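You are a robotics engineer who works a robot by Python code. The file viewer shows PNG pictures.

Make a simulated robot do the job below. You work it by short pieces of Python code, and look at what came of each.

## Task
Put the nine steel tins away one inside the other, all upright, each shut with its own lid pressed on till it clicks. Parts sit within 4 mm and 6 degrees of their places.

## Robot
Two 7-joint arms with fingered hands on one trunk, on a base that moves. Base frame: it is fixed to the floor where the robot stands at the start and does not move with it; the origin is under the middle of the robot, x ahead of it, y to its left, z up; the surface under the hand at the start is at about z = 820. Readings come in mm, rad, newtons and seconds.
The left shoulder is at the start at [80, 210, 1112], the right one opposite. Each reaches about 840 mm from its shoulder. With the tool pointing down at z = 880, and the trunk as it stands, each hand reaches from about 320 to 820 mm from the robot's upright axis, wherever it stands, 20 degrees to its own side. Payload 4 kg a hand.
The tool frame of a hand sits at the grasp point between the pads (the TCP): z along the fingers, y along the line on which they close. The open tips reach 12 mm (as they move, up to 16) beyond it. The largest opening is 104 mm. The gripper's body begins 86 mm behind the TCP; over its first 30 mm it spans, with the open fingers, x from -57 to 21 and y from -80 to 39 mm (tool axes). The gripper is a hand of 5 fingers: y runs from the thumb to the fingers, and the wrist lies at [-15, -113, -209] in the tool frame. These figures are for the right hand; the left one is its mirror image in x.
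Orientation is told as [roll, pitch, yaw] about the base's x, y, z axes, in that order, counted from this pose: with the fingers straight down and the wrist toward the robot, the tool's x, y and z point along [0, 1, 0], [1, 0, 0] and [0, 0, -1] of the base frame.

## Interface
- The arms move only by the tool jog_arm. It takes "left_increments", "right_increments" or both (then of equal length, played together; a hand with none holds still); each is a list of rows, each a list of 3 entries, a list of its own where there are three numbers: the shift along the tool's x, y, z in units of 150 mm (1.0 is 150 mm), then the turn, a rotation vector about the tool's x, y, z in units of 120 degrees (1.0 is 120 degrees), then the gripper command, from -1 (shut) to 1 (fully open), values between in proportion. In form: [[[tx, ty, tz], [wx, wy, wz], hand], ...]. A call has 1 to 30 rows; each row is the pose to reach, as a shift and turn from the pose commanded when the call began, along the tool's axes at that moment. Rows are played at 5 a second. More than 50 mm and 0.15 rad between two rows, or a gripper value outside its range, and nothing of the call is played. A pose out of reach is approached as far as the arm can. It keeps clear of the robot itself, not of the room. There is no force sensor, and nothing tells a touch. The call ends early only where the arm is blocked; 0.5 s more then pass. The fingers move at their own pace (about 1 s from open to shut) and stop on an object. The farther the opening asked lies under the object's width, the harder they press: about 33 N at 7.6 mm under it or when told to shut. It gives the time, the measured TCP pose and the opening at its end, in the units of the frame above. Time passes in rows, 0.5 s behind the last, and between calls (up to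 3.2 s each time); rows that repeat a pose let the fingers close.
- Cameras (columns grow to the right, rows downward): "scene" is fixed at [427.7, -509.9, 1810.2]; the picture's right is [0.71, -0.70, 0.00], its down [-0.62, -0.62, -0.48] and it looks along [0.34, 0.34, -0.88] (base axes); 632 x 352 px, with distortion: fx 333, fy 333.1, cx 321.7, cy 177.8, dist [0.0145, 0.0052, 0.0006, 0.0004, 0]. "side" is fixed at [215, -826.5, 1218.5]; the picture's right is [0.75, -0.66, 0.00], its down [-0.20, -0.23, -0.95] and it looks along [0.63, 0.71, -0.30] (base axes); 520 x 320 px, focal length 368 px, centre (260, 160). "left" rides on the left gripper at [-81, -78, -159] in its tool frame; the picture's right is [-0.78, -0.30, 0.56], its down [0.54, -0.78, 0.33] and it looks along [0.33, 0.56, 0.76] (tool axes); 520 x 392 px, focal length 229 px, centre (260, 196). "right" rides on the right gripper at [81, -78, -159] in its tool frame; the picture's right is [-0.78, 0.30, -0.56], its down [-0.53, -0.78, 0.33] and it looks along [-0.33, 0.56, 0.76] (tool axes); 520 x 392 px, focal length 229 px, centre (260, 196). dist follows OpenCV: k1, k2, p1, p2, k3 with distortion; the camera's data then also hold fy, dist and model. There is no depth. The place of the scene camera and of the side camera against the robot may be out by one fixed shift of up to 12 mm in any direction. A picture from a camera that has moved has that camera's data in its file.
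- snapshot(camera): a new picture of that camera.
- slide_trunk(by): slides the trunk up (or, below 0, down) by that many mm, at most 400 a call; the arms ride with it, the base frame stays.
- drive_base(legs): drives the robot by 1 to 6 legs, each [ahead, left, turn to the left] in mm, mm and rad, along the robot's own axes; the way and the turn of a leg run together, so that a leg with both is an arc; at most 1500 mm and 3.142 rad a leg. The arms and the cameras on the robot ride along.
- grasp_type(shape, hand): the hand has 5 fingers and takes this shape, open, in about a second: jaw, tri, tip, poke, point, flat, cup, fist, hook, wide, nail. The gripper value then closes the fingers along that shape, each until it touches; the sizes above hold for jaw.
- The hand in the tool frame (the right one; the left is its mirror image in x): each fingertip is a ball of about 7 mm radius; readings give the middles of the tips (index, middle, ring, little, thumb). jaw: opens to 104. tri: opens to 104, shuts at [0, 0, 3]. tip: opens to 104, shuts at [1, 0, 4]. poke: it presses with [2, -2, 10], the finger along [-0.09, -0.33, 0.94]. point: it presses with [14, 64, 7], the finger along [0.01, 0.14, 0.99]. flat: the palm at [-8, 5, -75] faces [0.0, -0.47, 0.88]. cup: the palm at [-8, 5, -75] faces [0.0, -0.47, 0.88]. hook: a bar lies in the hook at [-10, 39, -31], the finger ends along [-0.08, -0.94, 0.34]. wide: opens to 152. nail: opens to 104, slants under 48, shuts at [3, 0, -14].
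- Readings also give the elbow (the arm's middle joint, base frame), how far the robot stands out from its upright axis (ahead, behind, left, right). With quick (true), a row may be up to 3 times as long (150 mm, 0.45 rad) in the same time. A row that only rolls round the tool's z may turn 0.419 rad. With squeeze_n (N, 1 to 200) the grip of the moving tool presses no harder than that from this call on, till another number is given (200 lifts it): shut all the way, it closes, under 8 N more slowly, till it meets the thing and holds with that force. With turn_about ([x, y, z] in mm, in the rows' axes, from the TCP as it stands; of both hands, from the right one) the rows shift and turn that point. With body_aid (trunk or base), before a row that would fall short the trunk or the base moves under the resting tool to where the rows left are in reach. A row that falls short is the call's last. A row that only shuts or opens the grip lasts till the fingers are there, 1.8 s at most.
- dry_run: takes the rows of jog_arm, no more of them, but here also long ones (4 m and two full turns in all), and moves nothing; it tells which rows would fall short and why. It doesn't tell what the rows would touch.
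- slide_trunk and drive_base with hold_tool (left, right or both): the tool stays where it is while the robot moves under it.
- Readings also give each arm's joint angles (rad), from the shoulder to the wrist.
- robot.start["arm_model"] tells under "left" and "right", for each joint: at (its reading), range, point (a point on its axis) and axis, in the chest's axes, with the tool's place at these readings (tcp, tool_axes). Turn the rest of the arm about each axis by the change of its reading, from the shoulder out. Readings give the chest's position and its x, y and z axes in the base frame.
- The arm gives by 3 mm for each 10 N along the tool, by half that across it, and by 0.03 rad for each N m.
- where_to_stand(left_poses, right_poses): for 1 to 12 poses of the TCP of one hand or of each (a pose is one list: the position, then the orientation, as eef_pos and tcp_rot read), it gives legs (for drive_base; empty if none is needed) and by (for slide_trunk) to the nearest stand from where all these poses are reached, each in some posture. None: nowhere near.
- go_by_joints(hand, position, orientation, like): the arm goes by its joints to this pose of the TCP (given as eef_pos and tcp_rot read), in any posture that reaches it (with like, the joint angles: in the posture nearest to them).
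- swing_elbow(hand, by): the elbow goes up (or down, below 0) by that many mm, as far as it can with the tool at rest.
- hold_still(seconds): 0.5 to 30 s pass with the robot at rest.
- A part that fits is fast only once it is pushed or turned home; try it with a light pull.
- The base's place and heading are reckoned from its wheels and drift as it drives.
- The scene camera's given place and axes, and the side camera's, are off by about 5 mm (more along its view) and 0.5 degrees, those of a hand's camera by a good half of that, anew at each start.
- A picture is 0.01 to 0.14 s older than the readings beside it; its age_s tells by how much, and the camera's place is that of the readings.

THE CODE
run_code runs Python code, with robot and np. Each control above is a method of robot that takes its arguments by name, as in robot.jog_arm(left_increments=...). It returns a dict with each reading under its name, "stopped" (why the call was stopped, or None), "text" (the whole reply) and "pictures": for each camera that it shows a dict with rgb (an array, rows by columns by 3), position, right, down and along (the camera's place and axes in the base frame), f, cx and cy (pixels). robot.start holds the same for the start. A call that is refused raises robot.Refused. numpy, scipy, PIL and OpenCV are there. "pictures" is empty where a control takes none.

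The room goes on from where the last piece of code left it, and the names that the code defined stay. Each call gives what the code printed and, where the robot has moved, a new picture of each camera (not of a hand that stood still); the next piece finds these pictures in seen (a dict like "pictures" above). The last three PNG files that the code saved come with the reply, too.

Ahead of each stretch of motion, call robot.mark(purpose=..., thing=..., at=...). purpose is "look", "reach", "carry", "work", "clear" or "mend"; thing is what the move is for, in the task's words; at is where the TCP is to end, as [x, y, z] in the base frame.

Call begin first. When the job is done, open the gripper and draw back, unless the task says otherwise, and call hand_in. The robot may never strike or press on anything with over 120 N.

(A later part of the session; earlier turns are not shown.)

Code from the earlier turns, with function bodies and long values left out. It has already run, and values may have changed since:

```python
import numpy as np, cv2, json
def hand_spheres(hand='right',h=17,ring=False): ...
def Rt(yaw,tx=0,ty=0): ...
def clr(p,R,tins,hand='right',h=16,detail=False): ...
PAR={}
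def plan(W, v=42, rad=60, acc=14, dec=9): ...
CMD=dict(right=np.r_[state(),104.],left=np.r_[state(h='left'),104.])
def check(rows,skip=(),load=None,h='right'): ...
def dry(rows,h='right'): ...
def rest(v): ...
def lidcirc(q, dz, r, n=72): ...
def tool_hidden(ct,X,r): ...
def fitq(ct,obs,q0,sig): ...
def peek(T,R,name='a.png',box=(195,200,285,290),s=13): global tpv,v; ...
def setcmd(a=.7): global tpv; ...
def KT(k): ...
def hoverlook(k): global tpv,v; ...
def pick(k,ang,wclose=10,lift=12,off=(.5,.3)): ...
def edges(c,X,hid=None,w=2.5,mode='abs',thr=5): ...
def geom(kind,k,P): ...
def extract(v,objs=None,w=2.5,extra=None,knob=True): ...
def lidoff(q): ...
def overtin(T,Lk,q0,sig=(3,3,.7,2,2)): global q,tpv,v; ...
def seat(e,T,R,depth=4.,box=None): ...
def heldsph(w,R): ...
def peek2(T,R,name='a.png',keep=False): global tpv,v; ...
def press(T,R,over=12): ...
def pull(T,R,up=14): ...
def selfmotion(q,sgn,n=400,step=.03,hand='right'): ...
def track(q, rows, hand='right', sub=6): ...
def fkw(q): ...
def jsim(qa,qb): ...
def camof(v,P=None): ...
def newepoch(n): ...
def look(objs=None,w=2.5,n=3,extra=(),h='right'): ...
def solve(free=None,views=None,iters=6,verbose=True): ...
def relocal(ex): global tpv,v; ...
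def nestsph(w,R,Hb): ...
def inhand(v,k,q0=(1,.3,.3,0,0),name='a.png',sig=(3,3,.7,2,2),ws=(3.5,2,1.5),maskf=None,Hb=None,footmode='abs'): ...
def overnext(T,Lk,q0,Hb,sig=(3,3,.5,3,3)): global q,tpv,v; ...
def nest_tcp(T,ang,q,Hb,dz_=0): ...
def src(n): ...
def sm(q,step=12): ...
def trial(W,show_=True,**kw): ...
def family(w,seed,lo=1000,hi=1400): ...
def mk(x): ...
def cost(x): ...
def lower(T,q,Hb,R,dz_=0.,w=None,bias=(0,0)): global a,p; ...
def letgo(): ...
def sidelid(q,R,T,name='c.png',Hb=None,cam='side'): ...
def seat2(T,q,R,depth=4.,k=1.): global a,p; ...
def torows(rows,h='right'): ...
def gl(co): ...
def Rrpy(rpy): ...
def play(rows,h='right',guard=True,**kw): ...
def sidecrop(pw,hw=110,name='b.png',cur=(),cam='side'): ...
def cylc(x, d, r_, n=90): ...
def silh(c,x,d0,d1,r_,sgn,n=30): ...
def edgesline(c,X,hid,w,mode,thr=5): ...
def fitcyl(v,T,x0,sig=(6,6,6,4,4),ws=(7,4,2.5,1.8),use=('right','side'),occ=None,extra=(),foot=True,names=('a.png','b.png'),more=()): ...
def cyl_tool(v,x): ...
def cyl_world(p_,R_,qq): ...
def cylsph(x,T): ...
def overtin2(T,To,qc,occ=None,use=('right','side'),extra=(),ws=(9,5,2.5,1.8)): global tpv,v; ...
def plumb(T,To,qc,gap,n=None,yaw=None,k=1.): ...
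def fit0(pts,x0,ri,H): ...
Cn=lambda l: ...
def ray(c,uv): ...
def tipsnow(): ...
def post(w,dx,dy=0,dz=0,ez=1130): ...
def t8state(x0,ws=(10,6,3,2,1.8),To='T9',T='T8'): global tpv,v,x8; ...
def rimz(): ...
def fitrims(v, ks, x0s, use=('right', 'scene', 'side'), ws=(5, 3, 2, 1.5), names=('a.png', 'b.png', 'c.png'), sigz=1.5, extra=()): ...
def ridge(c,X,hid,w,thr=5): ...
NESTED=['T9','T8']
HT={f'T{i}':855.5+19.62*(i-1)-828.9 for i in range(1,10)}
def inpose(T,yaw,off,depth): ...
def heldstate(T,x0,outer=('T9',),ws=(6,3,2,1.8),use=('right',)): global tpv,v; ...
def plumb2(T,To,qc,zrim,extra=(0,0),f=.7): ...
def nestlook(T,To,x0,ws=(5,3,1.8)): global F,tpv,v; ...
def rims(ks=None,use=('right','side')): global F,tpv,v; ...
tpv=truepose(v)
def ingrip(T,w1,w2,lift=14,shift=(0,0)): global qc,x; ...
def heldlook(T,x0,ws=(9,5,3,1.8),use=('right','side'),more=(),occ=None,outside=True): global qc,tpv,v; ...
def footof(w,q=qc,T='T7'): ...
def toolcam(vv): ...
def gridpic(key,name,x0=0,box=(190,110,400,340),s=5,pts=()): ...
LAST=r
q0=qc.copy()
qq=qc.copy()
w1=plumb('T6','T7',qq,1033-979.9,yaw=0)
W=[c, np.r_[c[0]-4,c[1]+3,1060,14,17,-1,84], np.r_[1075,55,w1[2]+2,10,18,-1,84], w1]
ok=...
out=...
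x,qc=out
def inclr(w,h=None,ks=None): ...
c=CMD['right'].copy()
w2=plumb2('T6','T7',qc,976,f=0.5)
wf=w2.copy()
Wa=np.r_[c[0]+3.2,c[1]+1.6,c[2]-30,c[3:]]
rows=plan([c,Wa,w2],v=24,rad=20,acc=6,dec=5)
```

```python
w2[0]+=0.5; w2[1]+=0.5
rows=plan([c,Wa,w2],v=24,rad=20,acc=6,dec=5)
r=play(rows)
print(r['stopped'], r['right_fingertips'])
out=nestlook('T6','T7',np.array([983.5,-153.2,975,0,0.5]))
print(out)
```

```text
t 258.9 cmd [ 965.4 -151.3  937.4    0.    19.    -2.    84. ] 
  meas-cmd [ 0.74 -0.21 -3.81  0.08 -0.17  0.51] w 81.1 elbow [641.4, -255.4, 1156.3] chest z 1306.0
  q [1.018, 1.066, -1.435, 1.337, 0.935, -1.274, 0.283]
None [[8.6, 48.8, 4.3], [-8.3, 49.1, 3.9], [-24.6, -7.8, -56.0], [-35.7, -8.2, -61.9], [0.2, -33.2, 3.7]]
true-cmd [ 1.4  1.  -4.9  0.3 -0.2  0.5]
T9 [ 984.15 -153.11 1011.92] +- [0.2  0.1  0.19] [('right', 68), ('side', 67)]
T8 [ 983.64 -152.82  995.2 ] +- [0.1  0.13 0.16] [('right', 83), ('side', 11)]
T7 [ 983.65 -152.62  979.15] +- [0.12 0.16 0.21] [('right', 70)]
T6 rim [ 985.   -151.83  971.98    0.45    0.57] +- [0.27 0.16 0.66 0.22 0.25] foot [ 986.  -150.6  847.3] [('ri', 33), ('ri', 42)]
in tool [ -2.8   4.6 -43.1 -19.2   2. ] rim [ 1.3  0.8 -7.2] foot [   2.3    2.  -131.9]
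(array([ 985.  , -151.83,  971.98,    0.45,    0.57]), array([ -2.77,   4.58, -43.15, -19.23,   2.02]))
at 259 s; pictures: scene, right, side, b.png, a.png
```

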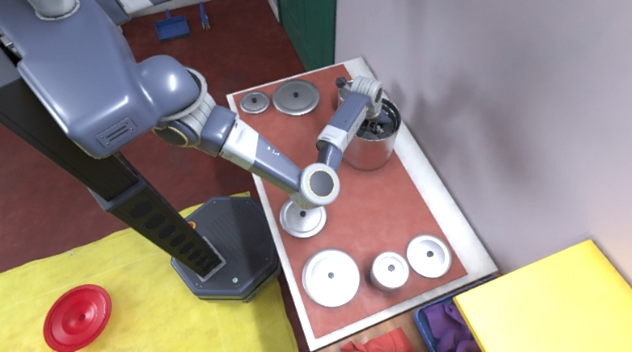

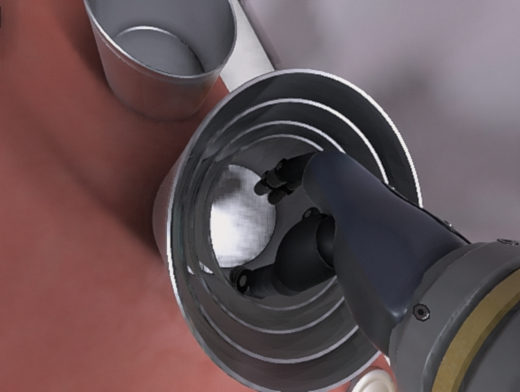

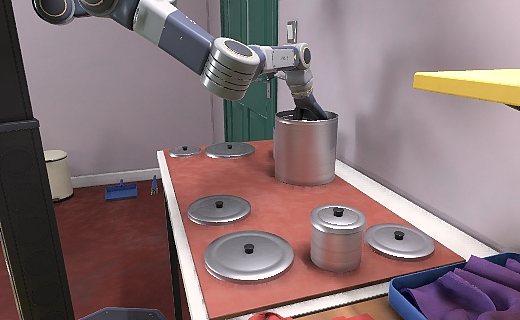

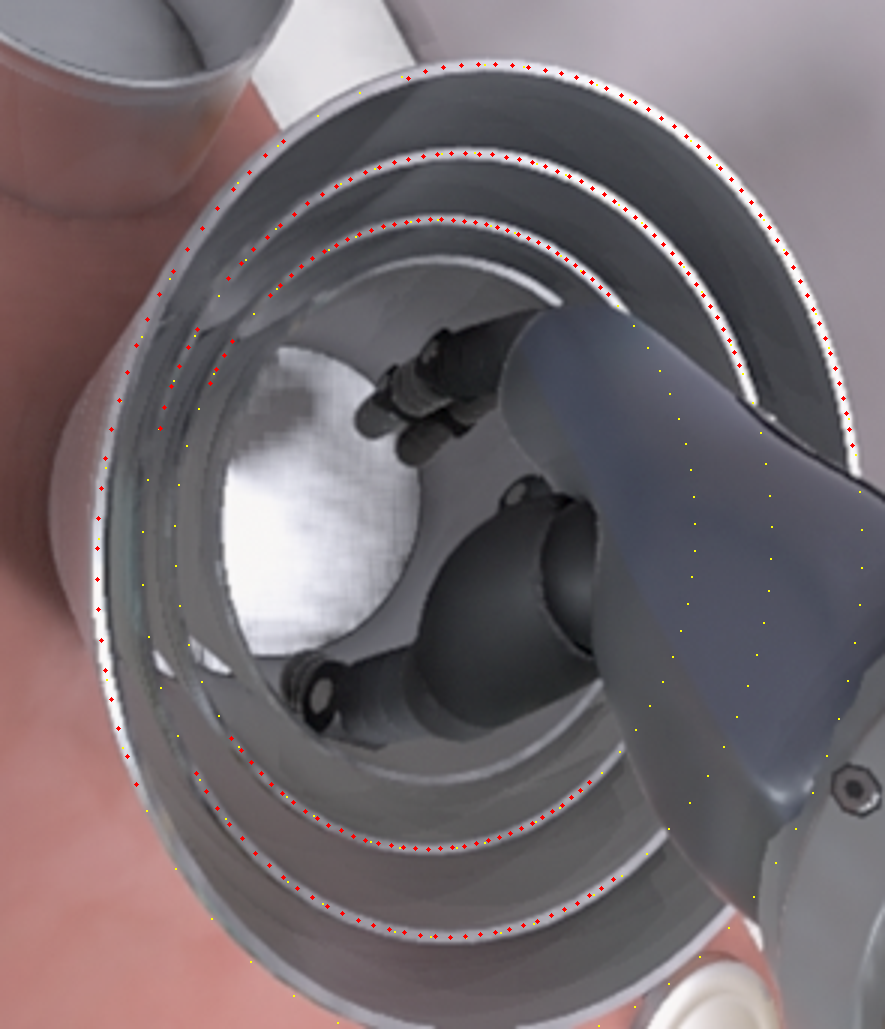

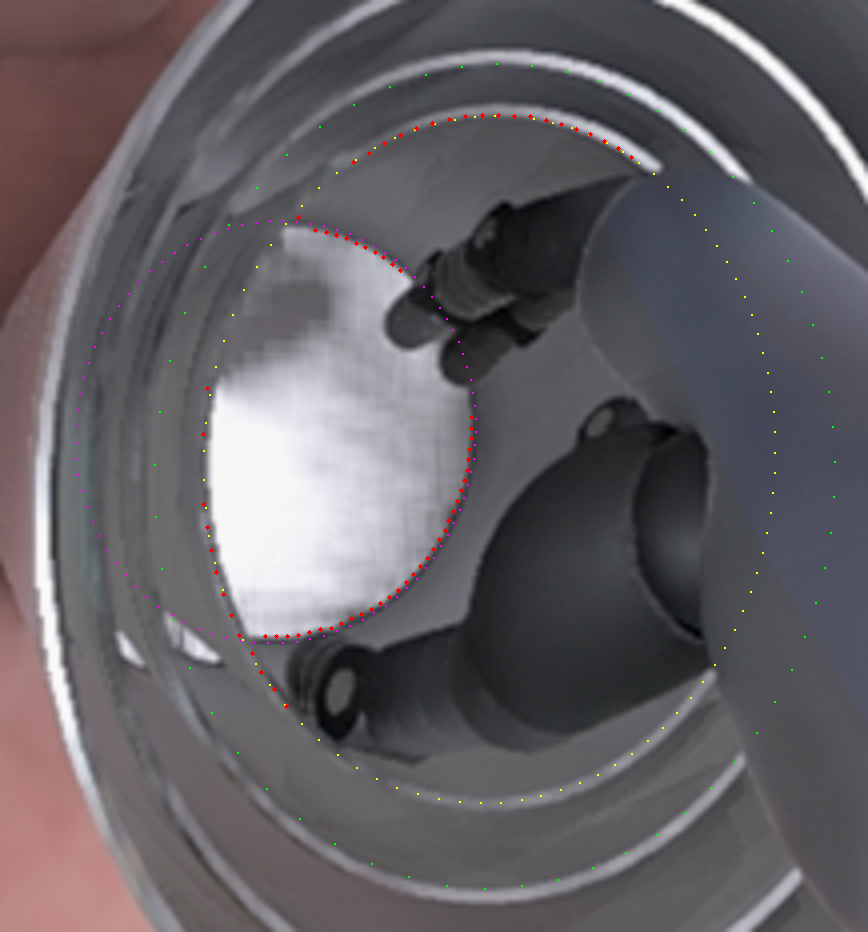

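```python
c=CMD['right'].copy()
a=c.copy(); a[0]+=-0.3; a[1]+=-1.2; a[2]-=10.8
rows=[c+(a-c)*s for s in (0.3,0.7,0.92,1.0)]
for s,w in ((0.3,79),(0.6,74),(1,69),(1,64),(1,58),(1,50),(1,42)):
    b=a.copy(); b[0]+=1.8*s; b[6]=w; b[2]+= 0.01*(84-w)
    rows.append(b)
r=play(np.array(rows))
print(r['stopped'], r['right_fingertips'])
PAR['T6'][:3]=(983.8,-152.8,963.4); NESTED.append('T6')
F=rims()
```

```text
t 264.3 cmd [ 966.9 -152.5  927.     0.    19.    -2.    42. ] 
  meas-cmd [ 0.24 -0.21 -4.23  0.08 -0.28  0.51] w 41.2 elbow [637.8, -253.6, 1153.8] chest z 1306.0
  q [1.014, 1.049, -1.438, 1.316, 0.923, -1.253, 0.272]
None [[7.9, 28.0, 4.3], [-9.4, 27.5, 3.5], [-24.6, -7.5, -55.0], [-35.7, -8.2, -61.9], [0.0, -26.6, 2.7]]
true-cmd [ 0.3  1.5 -3.3  0.3 -0.2  0.4] {'rimT5': 33, 'rimoT5': 22}
T9 [ 983.89 -152.89 1012.46] +- [0.17 0.1  0.16] [('right', 69), ('side', 75)]
T8 [ 983.26 -152.96  996.04] +- [0.1  0.12 0.13] [('right', 91), ('side', 13)]
T7 [ 983.62 -153.34  980.  ] +- [0.12 0.16 0.18] [('right', 78)]
T6 [ 982.97 -153.91  964.3 ] +- [0.19 0.25 0.25] [('right', 42)]
T8 - T9 [ -0.63  -0.07 -16.42]
T7 - T8 [  0.36  -0.38 -16.04]
T6 - T7 [ -0.65  -0.57 -15.7 ]
at 264 s; pictures: scene, right, side, a.png
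```

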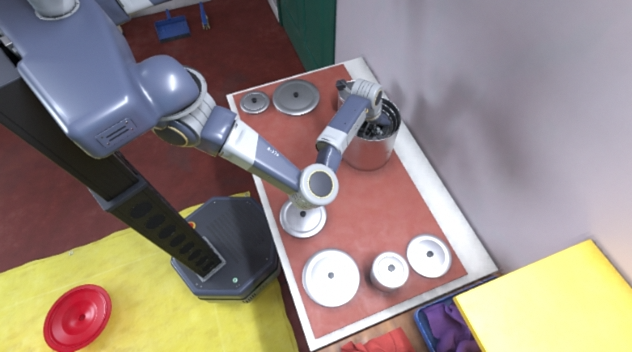

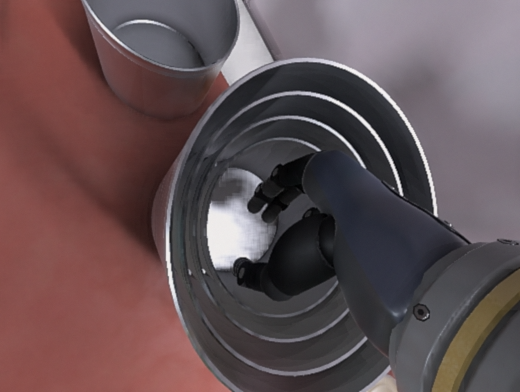

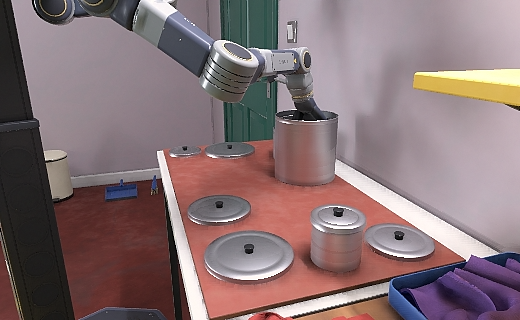

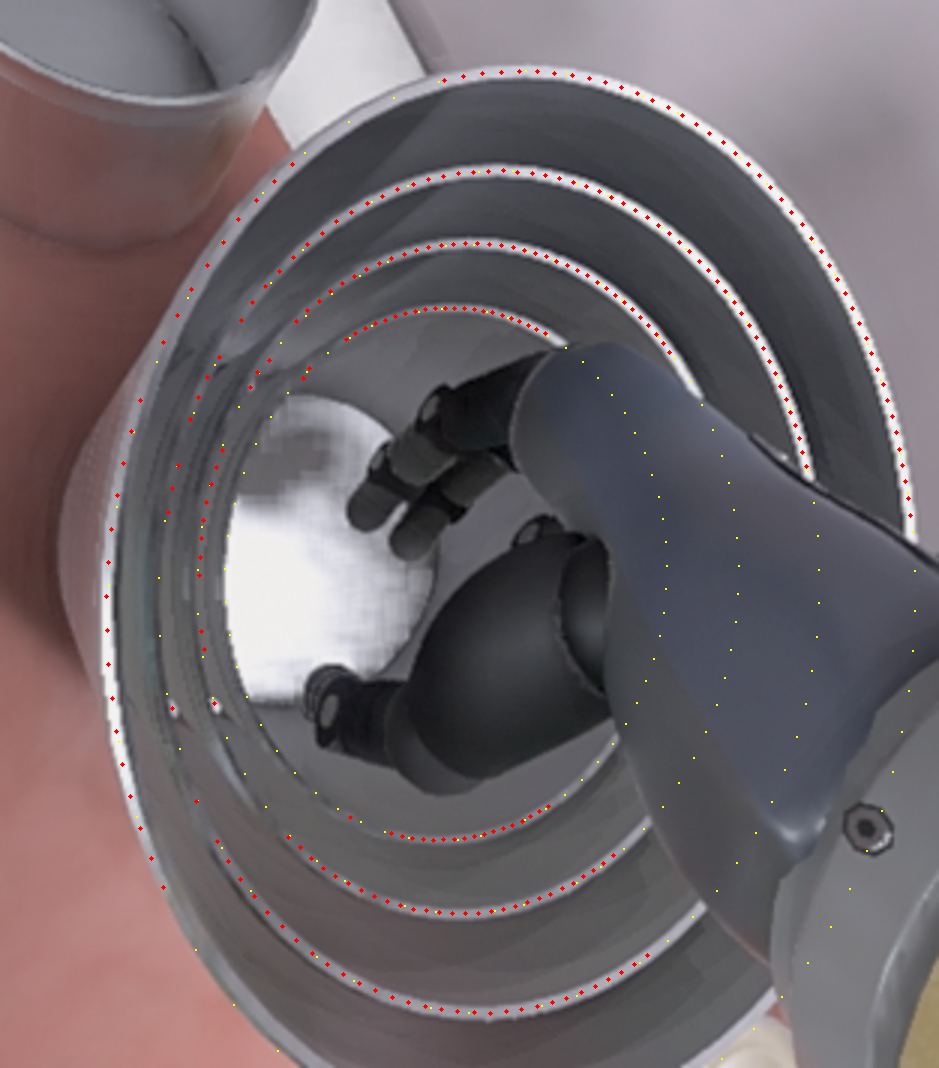

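```python
PAR['T6'][:3]=(983.15,-153.5,963.8); PAR['T7'][:3]=(983.75,-153.05,979.9); PAR['T8'][:3]=(983.45,-152.85,996.1)
c=CMD['right'].copy()
g=np.r_[inpose('T5',8,(0,18),30)[:3],8,22,-2,18]
print(np.round(g,1), inclr(g,ks=['T5']))
gg=g.copy(); gg[:2]-=5*np.array([np.cos(np.radians(8)),np.sin(np.radians(8))]); print(inclr(gg,h=22,ks=['T5']))
wn=np.array([983.2-23,-153.5,917.5,0,22,-2,58]); print(inclr(wn,h=22))
hov=g.copy(); hov[2]=962
W=[c,np.r_[c[0],c[1],1058,0,19.5,-2,30],np.r_[g[0]-8,g[1]-12,1050,7,21.5,-2,18],hov]
rows=plan(W,v=42,rad=35,acc=12,dec=9)
print(np.round(rows,1)); 
print(check(rows[4:])); print(check([g])) ; print(clr(g[:3],Rt(*g[3:6]),['T9'],detail=True))
print(dry(rows))
```

```text
[1059.8   -2.3  903.9    8.    22.    -2.    18. ] {'T5': (-3.1, [-43, 28, -48, 9])}
{'T5': (-6.5, [0, -29, 3, 7])}
{'T9': (24.4, [-45, 18, -80, 12]), 'T8': (15.5, [-45, 18, -80, 12]), 'T7': (8.6, [-45, 18, -80, 12]), 'T6': (1.8, [0, -29, 3, 7])}
[[ 966.9 -152.5  933.2    0.    19.    -2.    41.4]
 [ 966.9 -152.5  950.5    0.    19.1   -2.    39.8]
 [ 966.9 -152.5  978.9    0.    19.2   -2.    37.2]
 [ 966.9 -152.5 1017.4    0.    19.3   -2.    33.7]
 [ 974.3 -140.4 1052.7    0.6   19.7   -2.    29.4]
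 [ 995.2 -106.5 1055.3    2.3   20.2   -2.    26. ]
 [1016.3  -72.1 1053.3    4.1   20.7   -2.    23. ]
 [1037.4  -37.8 1050.9    5.8   21.2   -2.    20. ]
 [1052.7  -13.1 1029.4    7.2   21.6   -2.    18.1]
 [1056.3   -7.6 1000.6    7.6   21.8   -2.    18. ]
 [1058.2   -4.7  979.5    7.8   21.9   -2.    18. ]
 [1059.4   -3.   966.7    7.9   22.    -2.    18. ]
 [1059.8   -2.3  962.     8.    22.    -2.    18. ]]
9 rows; hand clearance (np.float64(11.7), 'T5', (-9, 16, 4)) at row 8
1 rows; hand clearance (np.float64(-46.4), 'T5', (-9, 16, 4)) at row 0
[(np.float64(46.4), 'T9', (-15, -50, -125))]
every row is in reach
right fingertips at the last pose, as now bent (base frame): [[1084.0, 9.0, 946.0], [1086.0, -8.0, 947.0], [1077.0, -24.0, 1015.0], [1081.0, -34.0, 1022.0], [1035.0, -6.0, 967.0]]
None
at 264 s; pictures: scene, side
```

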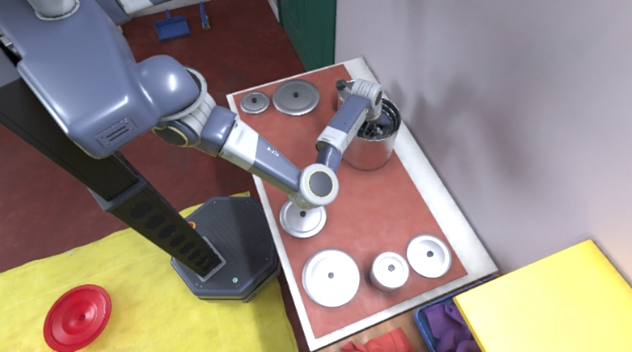

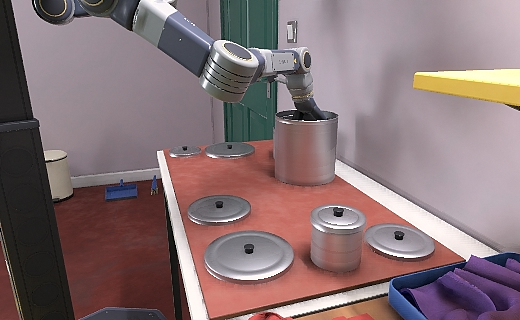

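```python
g=np.r_[inpose('T5',8,(1.0,17),27)[:3],8,21,-8,18]
print(np.round(g,1), inclr(g,ks=['T5']))
wn=np.array([983.2-23,-153.5-1,920.5,0,21,-8,58]); print(inclr(wn,h=22))
hov=g.copy(); hov[2]=963
W=[c,np.r_[c[0],c[1],1060,0,19.5,-3,30],np.r_[g[0]-8,g[1]-12,1052,7,20.7,-7,18],hov]
rows=plan(W,v=42,rad=35,acc=12,dec=9)
print(check(rows[4:]))
robot.mark(purpose='reach',thing='open tin 5 (counted from the smallest)',at=[float(z) for z in np.round(g[:3])])
r=play(rows)
print(r['stopped'], r['right_fingertips'])
out=heldlook('T5',np.r_[PAR['T5'][:3],0,0],use=('right',))
print(out)
```

```text
[1060.9   -3.2  906.9    8.    21.    -8.    18. ] {'T5': (0.9, [-8, 47, -38, 9])}
{'T9': (26.2, [0, -29, 3, 7]), 'T8': (18.2, [0, -29, 3, 7]), 'T7': (9.6, [0, -29, 3, 7]), 'T6': (1.7, [0, -29, 3, 7])}
9 rows; hand clearance (np.float64(12.5), 'T5', (8, 16, 3)) at row 8
t 267.4 cmd [1060.9   -3.2  963.     8.    21.    -8.    18. ] 
  meas-cmd [ 0.57  0.69 -0.2   0.09 -0.54  0.65] w 17.6 elbow [768.8, -155.1, 1207.5] chest z 1308.4
  q [0.401, 1.243, -1.389, 0.944, 0.977, -1.295, 0.368]
None [[8.2, 15.9, 3.5], [-8.9, 16.4, 4.5], [-24.6, -7.5, -55.0], [-36.1, -8.3, -61.3], [0.3, -17.3, 3.1]]
true-cmd [-0.1  3.   0.5  0.3 -0.3  0.4] {'rimoT5': 9, 'rimT9': 9, 'lidL9': 39}
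T5 rim [1078.2     1.4   933.74    0.41   -1.15] +- [0.19 0.31 0.97 0.18 0.21] foot [1078.9   -0.7  828.7] [('ri', 52), ('ri', 42), ('ri', 39), ('ri', 30), ('ri', 27)]
in tool [  2.5  26.8  21.6 -20.9   6.3]
[1078.2     1.4   933.74    0.41   -1.15]
at 267 s; pictures: scene, right, side, a.png
```

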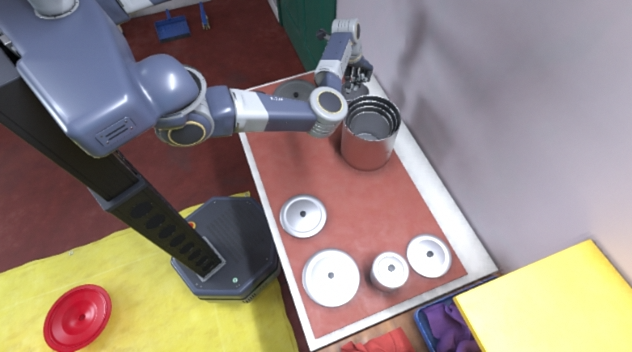

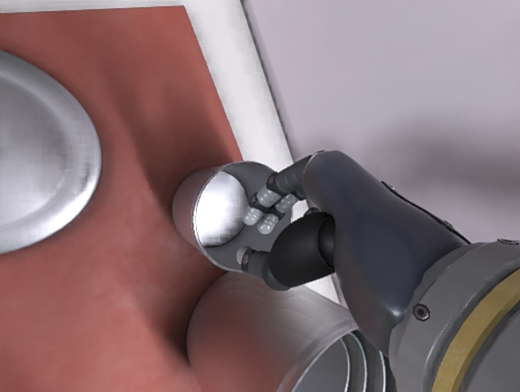

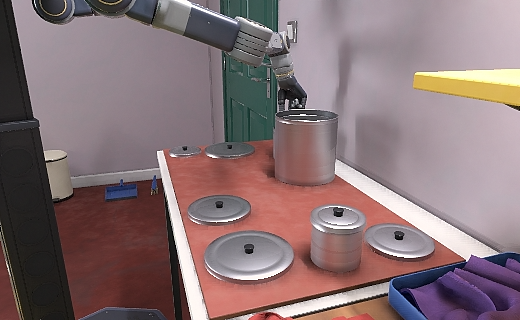

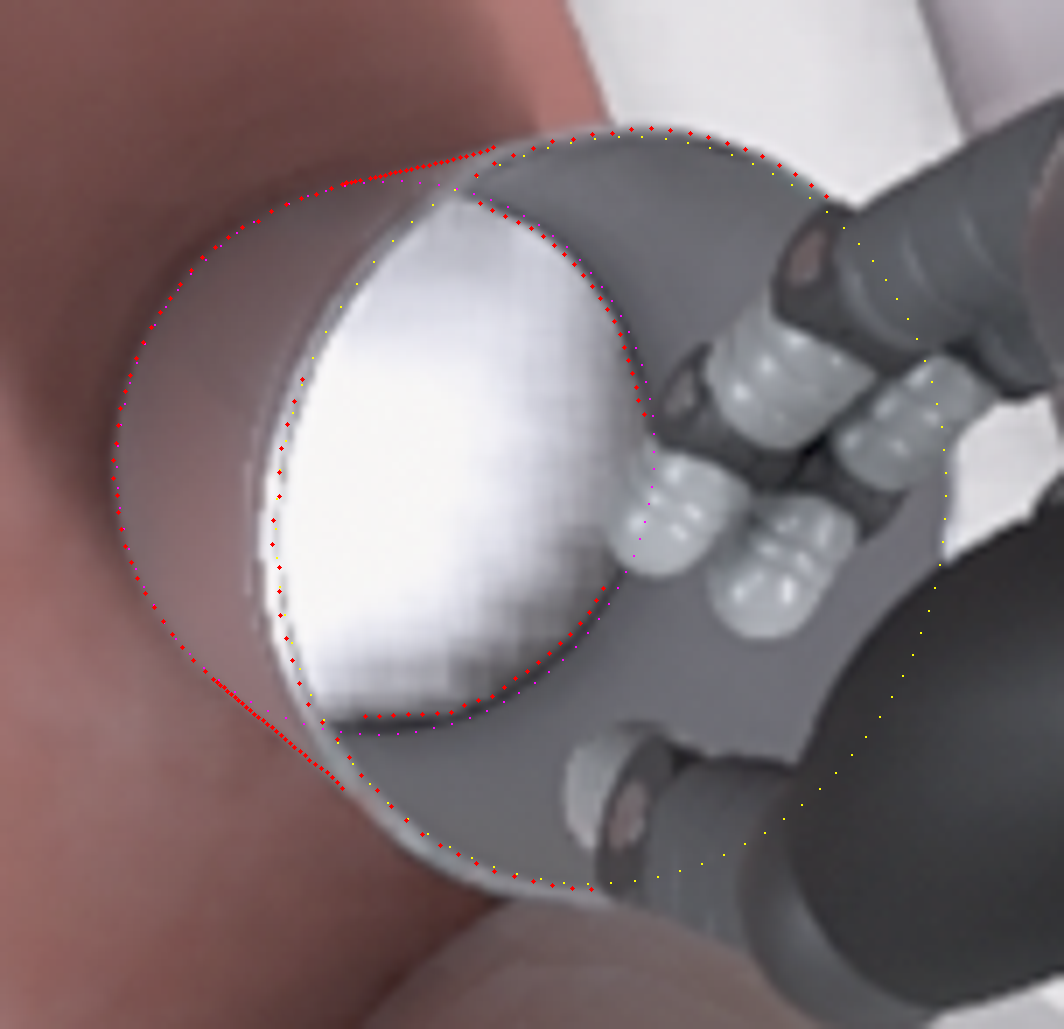

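```python
c=CMD['right'].copy()
a=c.copy(); a[:3]=(1061.0,-5.4,906.6)
rows=[]
for s,sx in ((0.08,.4),(0.25,.8),(0.48,1),(0.7,1),(0.87,1),(0.97,1),(1,1)):
    b=c+(a-c)*sx; b[2]=c[2]+(a[2]-c[2])*s; rows.append(b)
r=play(np.array(rows))
print(r['stopped'], r['right_fingertips'])
out=heldlook('T5',np.r_[PAR['T5'][:3],0,0],use=('right',))
print(out)
```

```text
t 269.1 cmd [1061.    -5.4  906.6    8.    21.    -8.    18. ] 
  meas-cmd [ 1.4   0.7  -0.5   0.09 -0.54  0.65] w 17.6 elbow [767.5, -143.4, 1179.6] chest z 1308.4
  q [0.37, 1.15, -1.401, 0.841, 0.927, -1.18, 0.339]
None [[8.2, 15.9, 3.5], [-8.9, 16.4, 4.5], [-24.6, -7.5, -55.0], [-36.1, -8.3, -61.3], [0.3, -17.3, 3.1]]
true-cmd [ 0.2  1.6 -0.   0.3 -0.4  0.5] {'rimoT5': 9, 'lidL9': 32}
T5 rim [1077.71    0.37  931.84    0.68   -0.77] +- [0.19 0.25 0.73 0.15 0.17] foot [1079.    -1.   826.8] [('ri', 45), ('ri', 13), ('ri', 39), ('ri', 30), ('ri', 29)]
in tool [ -1.9   6.9 -29.6 -21.1   6.5]
[1077.71    0.37  931.84    0.68   -0.77]
at 269 s; pictures: scene, right, side, a.png
```

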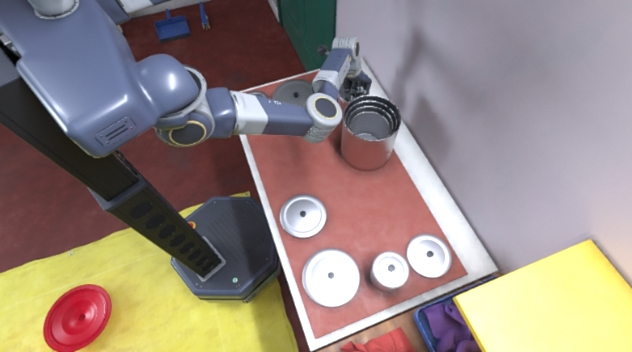

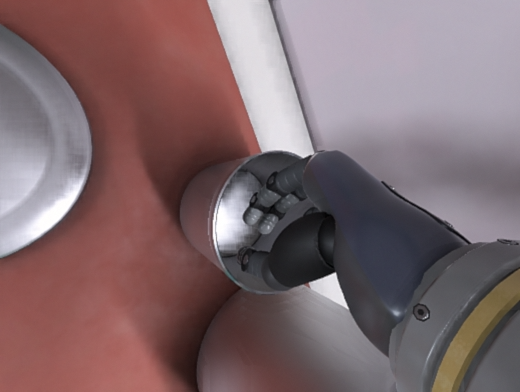

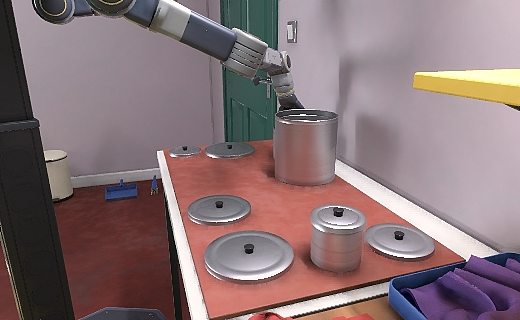

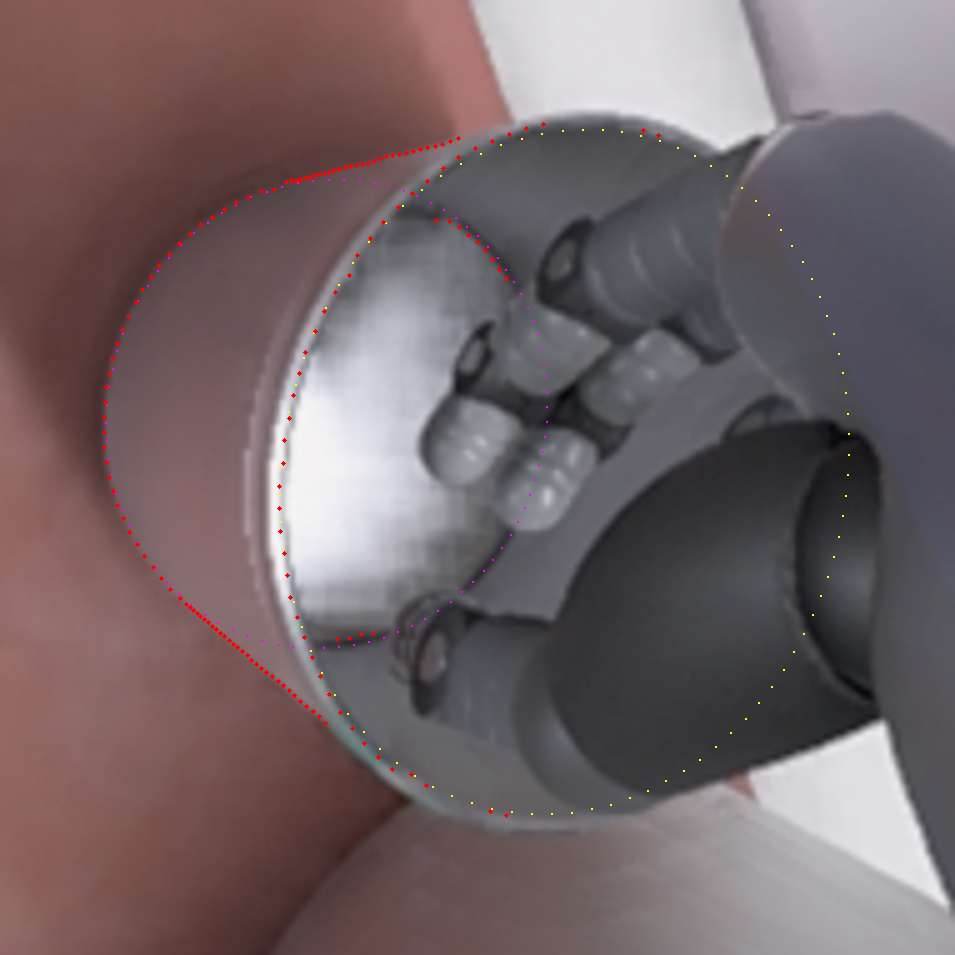

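```python
try:
    out=ingrip('T5',40,58,lift=14)
except Exception as e:
    import traceback; traceback.print_exc()
print(qc, LAST['right_fingertips'], LAST['right_width'])
```

```text
t 271.4 cmd [1061.2   -3.8  906.6    8.    21.    -8.    58. ] 
  meas-cmd [ 0.88 -1.41  0.65  0.03 -0.14  0.5 ] w 50.1 elbow [767.5, -143.4, 1179.6] chest z 1308.5
  q [0.368, 1.152, -1.4, 0.838, 0.93, -1.183, 0.335]
[[8.6, 33.0, 3.4], [-9.6, 26.4, 3.4], [-24.7, -6.6, -56.7], [-36.2, -8.5, -63.4], [-0.4, -21.6, 3.0]]
t 272.7 cmd [1061.2   -3.8  920.6    8.    21.    -8.    58. ] 
  meas-cmd [ 0.38 -0.61 -1.25 -0.03 -0.37  0.71] w 59.6 elbow [764.3, -146.6, 1184.3] chest z 1308.4
  q [0.38, 1.168, -1.391, 0.873, 0.929, -1.211, 0.346]
[[9.3, 36.1, 4.2], [-8.5, 26.8, 3.7], [-23.8, -8.5, -55.7], [-36.8, -7.7, -62.2], [-0.4, -21.6, 3.0]]
true-cmd [-0.1  1.  -1.9  0.2 -0.4  0.5] {'lidL9': 33}
T5 rim [1078.73   -1.14  942.45    0.6    -1.86] +- [0.21 0.22 0.69 0.19 0.14] foot [1079.8   -4.5  837.4] [('ri', 35), ('ri', 31), ('ri', 38), ('ri', 29), ('ri', 21), ('si', 14)]
in tool [ -4.3   8.2 -28.2 -20.9   5.4]
[ -4.3    8.16 -28.2  -20.9    5.41] [[9.3, 36.1, 4.2], [-8.5, 26.8, 3.7], [-23.8, -8.5, -55.7], [-36.8, -7.7, -62.2], [-0.4, -21.6, 3.0]] 59.6
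at 273 s; pictures: scene, right, side, a.png, b.png
```

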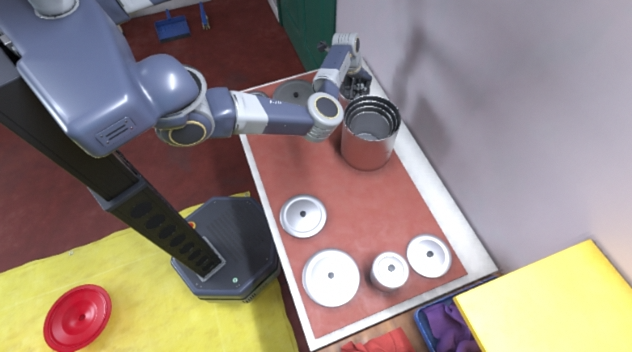

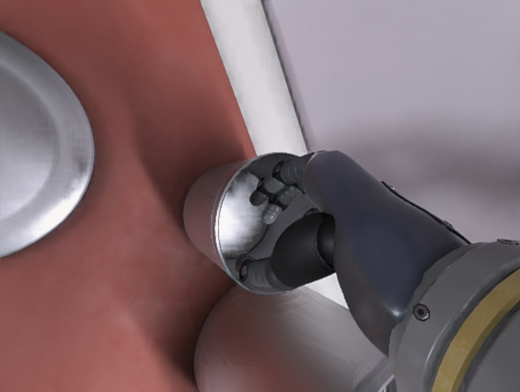

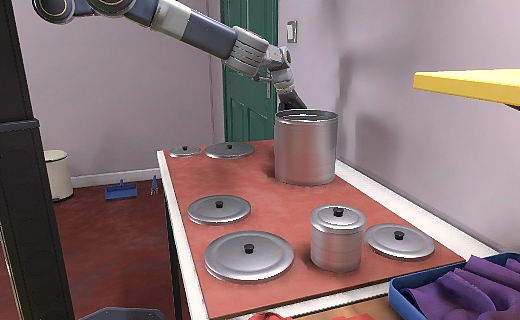

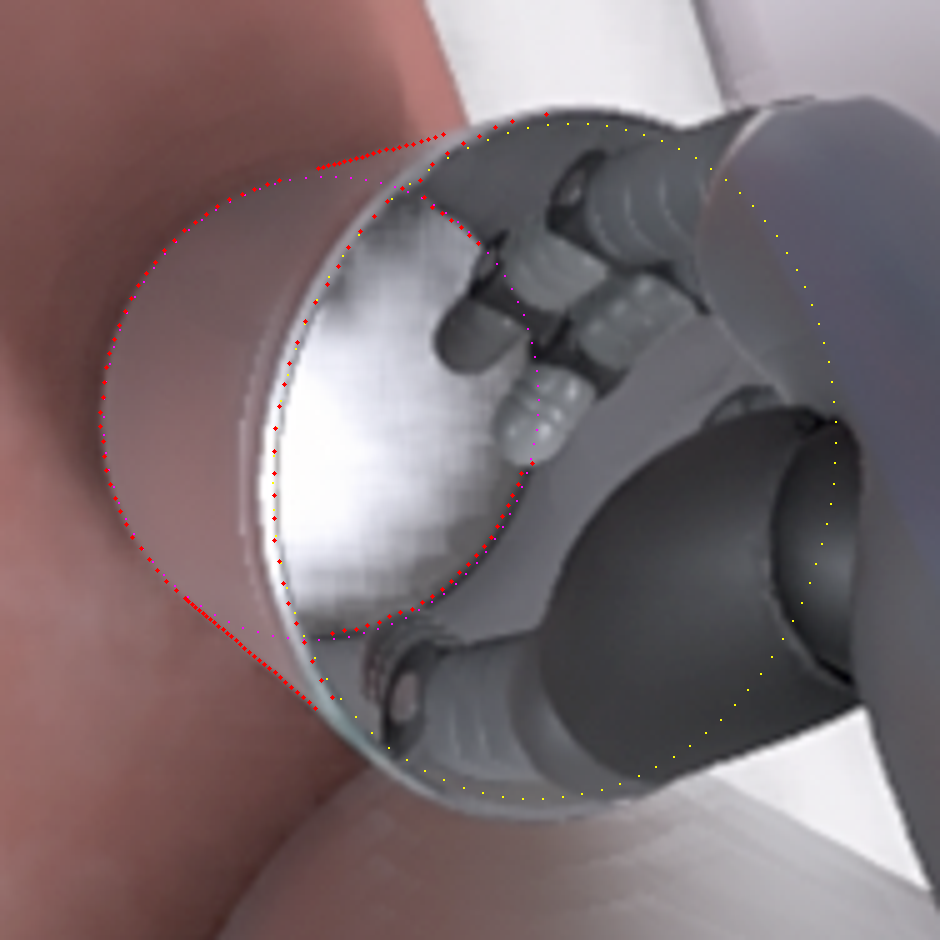

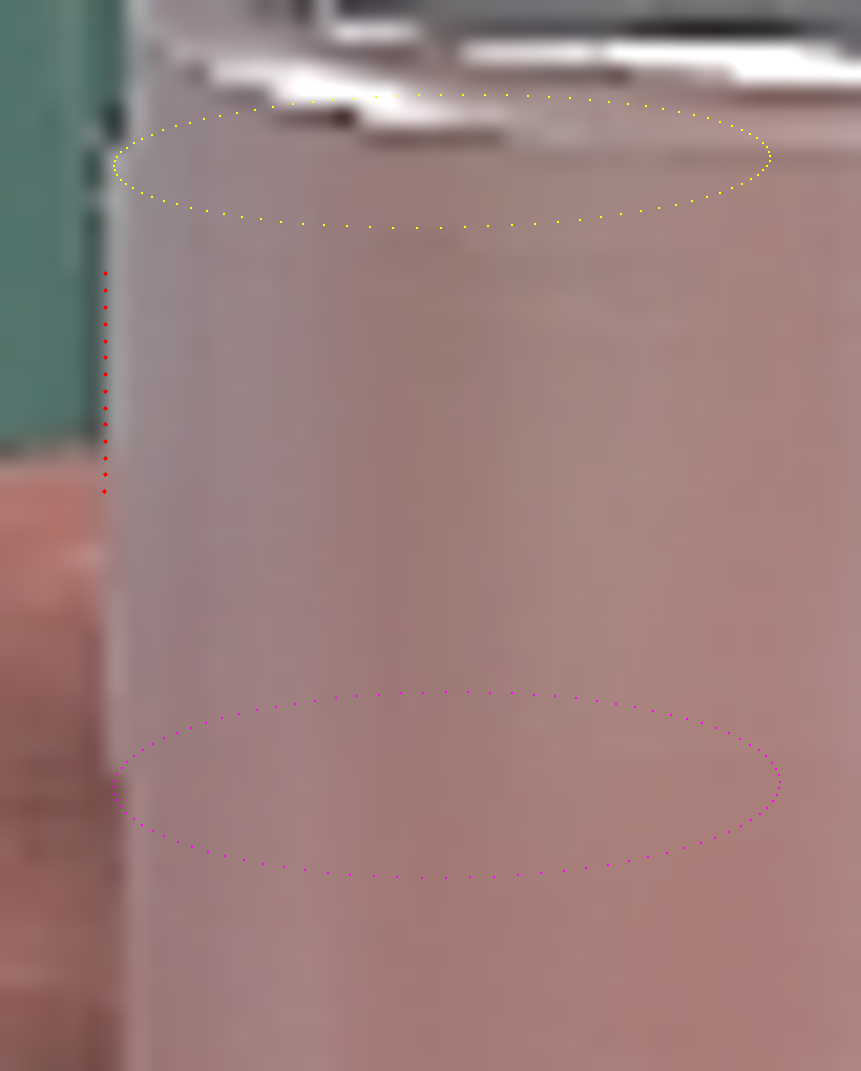

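```python
q0=qc.copy()
x=heldlook('T5',np.array([1078.7,-1.1,942.5,0.6,-1.9]),use=('right',))
print(qc-q0)
c=CMD['right'].copy()
qq=qc.copy(); qq[2]-=1.5
w1=plumb('T5','T6',qq,1032-963.8,yaw=0); print(np.round(w1,1))
w1[4]=21; w1[5]=-7
W=[c, np.r_[c[0]-4,c[1]-6,w1[2]+4,6,21,-8,58], w1]
rows=plan(W,v=28,rad=45,acc=7,dec=7)
ok=abs(qc[2]-q0[2])<1.5
for w in rows:
    x_=footof(w,qq); ft=x_[2]-HT['T5']-4
    a9=np.hypot(x_[0]-984,x_[1]+153)-88-53
    print(np.round(w,1),round(a9),round(ft))
    if (a9<12 and ft<1021): ok=False
print(ok)
if ok:
    robot.mark(purpose='carry',thing='open tin 5 into tin 6 (counted from the smallest)',at=[965.,-152.,922.])
    r=play(rows)
    print(r['stopped'], r['right_fingertips'])
    out=overtin2('T5','T9',qc)
    print(out)
```

```text
true-cmd [-0.1  1.  -1.9  0.2 -0.4  0.5] {'lidL9': 33}
T5 rim [1078.67   -1.11  942.63    0.61   -1.85] +- [0.22 0.22 0.72 0.19 0.14] foot [1079.8   -4.5  837.6] [('ri', 35), ('ri', 31), ('ri', 37), ('ri', 29), ('ri', 20)]
in tool [ -4.3   8.1 -28.3 -20.9   5.4]
[ 0.03 -0.07 -0.1  -0.02  0.  ]
[ 964.9 -151.9 1111.9    0.    21.3   -5.9   58. ]
[1061.1   -3.9  924.3    8.    21.    -8.    58. ] 38 840
[1060.9   -4.2  934.4    7.9   21.    -8.    58. ] 37 851
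[1060.6   -4.7  951.     7.7   21.    -8.    58. ] 37 867
[1060.1   -5.4  973.9    7.5   21.    -8.    58. ] 36 890
[1059.6   -6.2 1000.7    7.2   21.    -8.    58. ] 35 917
[1059.    -7.1 1027.5    6.9   21.    -8.    58. ] 34 944
[1058.5   -7.9 1054.3    6.6   21.    -8.    58. ] 33 970
[1057.5   -9.3 1081.1    6.3   21.    -8.    58. ] 31 997
[1051.1  -19.2 1104.6    5.7   21.    -7.9   58. ] 19 1021
[1037.8  -39.7 1114.4    4.7   21.    -7.8   58. ] -6 1031
[1023.2  -62.2 1114.4    3.8   21.    -7.6   58. ] -33 1031
[1008.6  -84.7 1113.8    2.8   21.    -7.5   58. ] -60 1030
[ 994.  -107.1 1113.1    1.9   21.    -7.3   58. ] -87 1029
[ 981.5 -126.4 1112.6    1.1   21.    -7.2   58. ] -110 1029
[ 972.4 -140.3 1112.2    0.5   21.    -7.1   58. ] -127 1028
[ 966.9 -148.8 1112.     0.1   21.    -7.    58. ] -137 1028
[ 964.9 -151.9 1111.9    0.    21.    -7.    58. ] -140 1028
True
t 276.6 cmd [ 964.9 -151.9 1111.9    0.    21.    -7.    58. ] 
  meas-cmd [-2.6  -2.37 -4.37  0.21 -0.5   0.42] w 57.2 elbow [674.8, -278.7, 1247.2] chest z 1303.2
  q [0.949, 1.415, -1.23, 1.44, 1.148, -1.653, 0.34]
None [[9.3, 36.1, 4.2], [-8.2, 36.0, 3.8], [-23.8, -8.5, -55.7], [-36.8, -7.7, -62.2], [0.4, -10.6, -0.7]]
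obs {'rimT9': 54, 'rimoT9': 41, 'lidL6': 65, 'lidL7': 46, 'lidL9': 28} true-cmd [-2.9 -1.8 -2.3  0.4 -0.4  0.4]
T5 rim [ 984.41 -152.4  1135.91    2.88   -1.14] +- [0.21 0.14 0.32 0.18 0.14] foot [ 989.7 -154.5 1031. ] [('ri', 44), ('ri', 24), ('ri', 38), ('ri', 30), ('ri', 30), ('si', 45), ('si', 39), ('si', 30), ('si', 30)]
in tool [ -2.2  11.7 -32.5 -23.5   5.2] rim-axis [0.5 0.8] foot-rim [ 5.8 -1.3 18.8]
(array([ 984.41, -152.4 , 1135.91,    2.88,   -1.14]), array([ -2.23,  11.74, -32.53, -23.48,   5.21]))
at 277 s; pictures: scene, right, side, c.png, a.png, b.png
```

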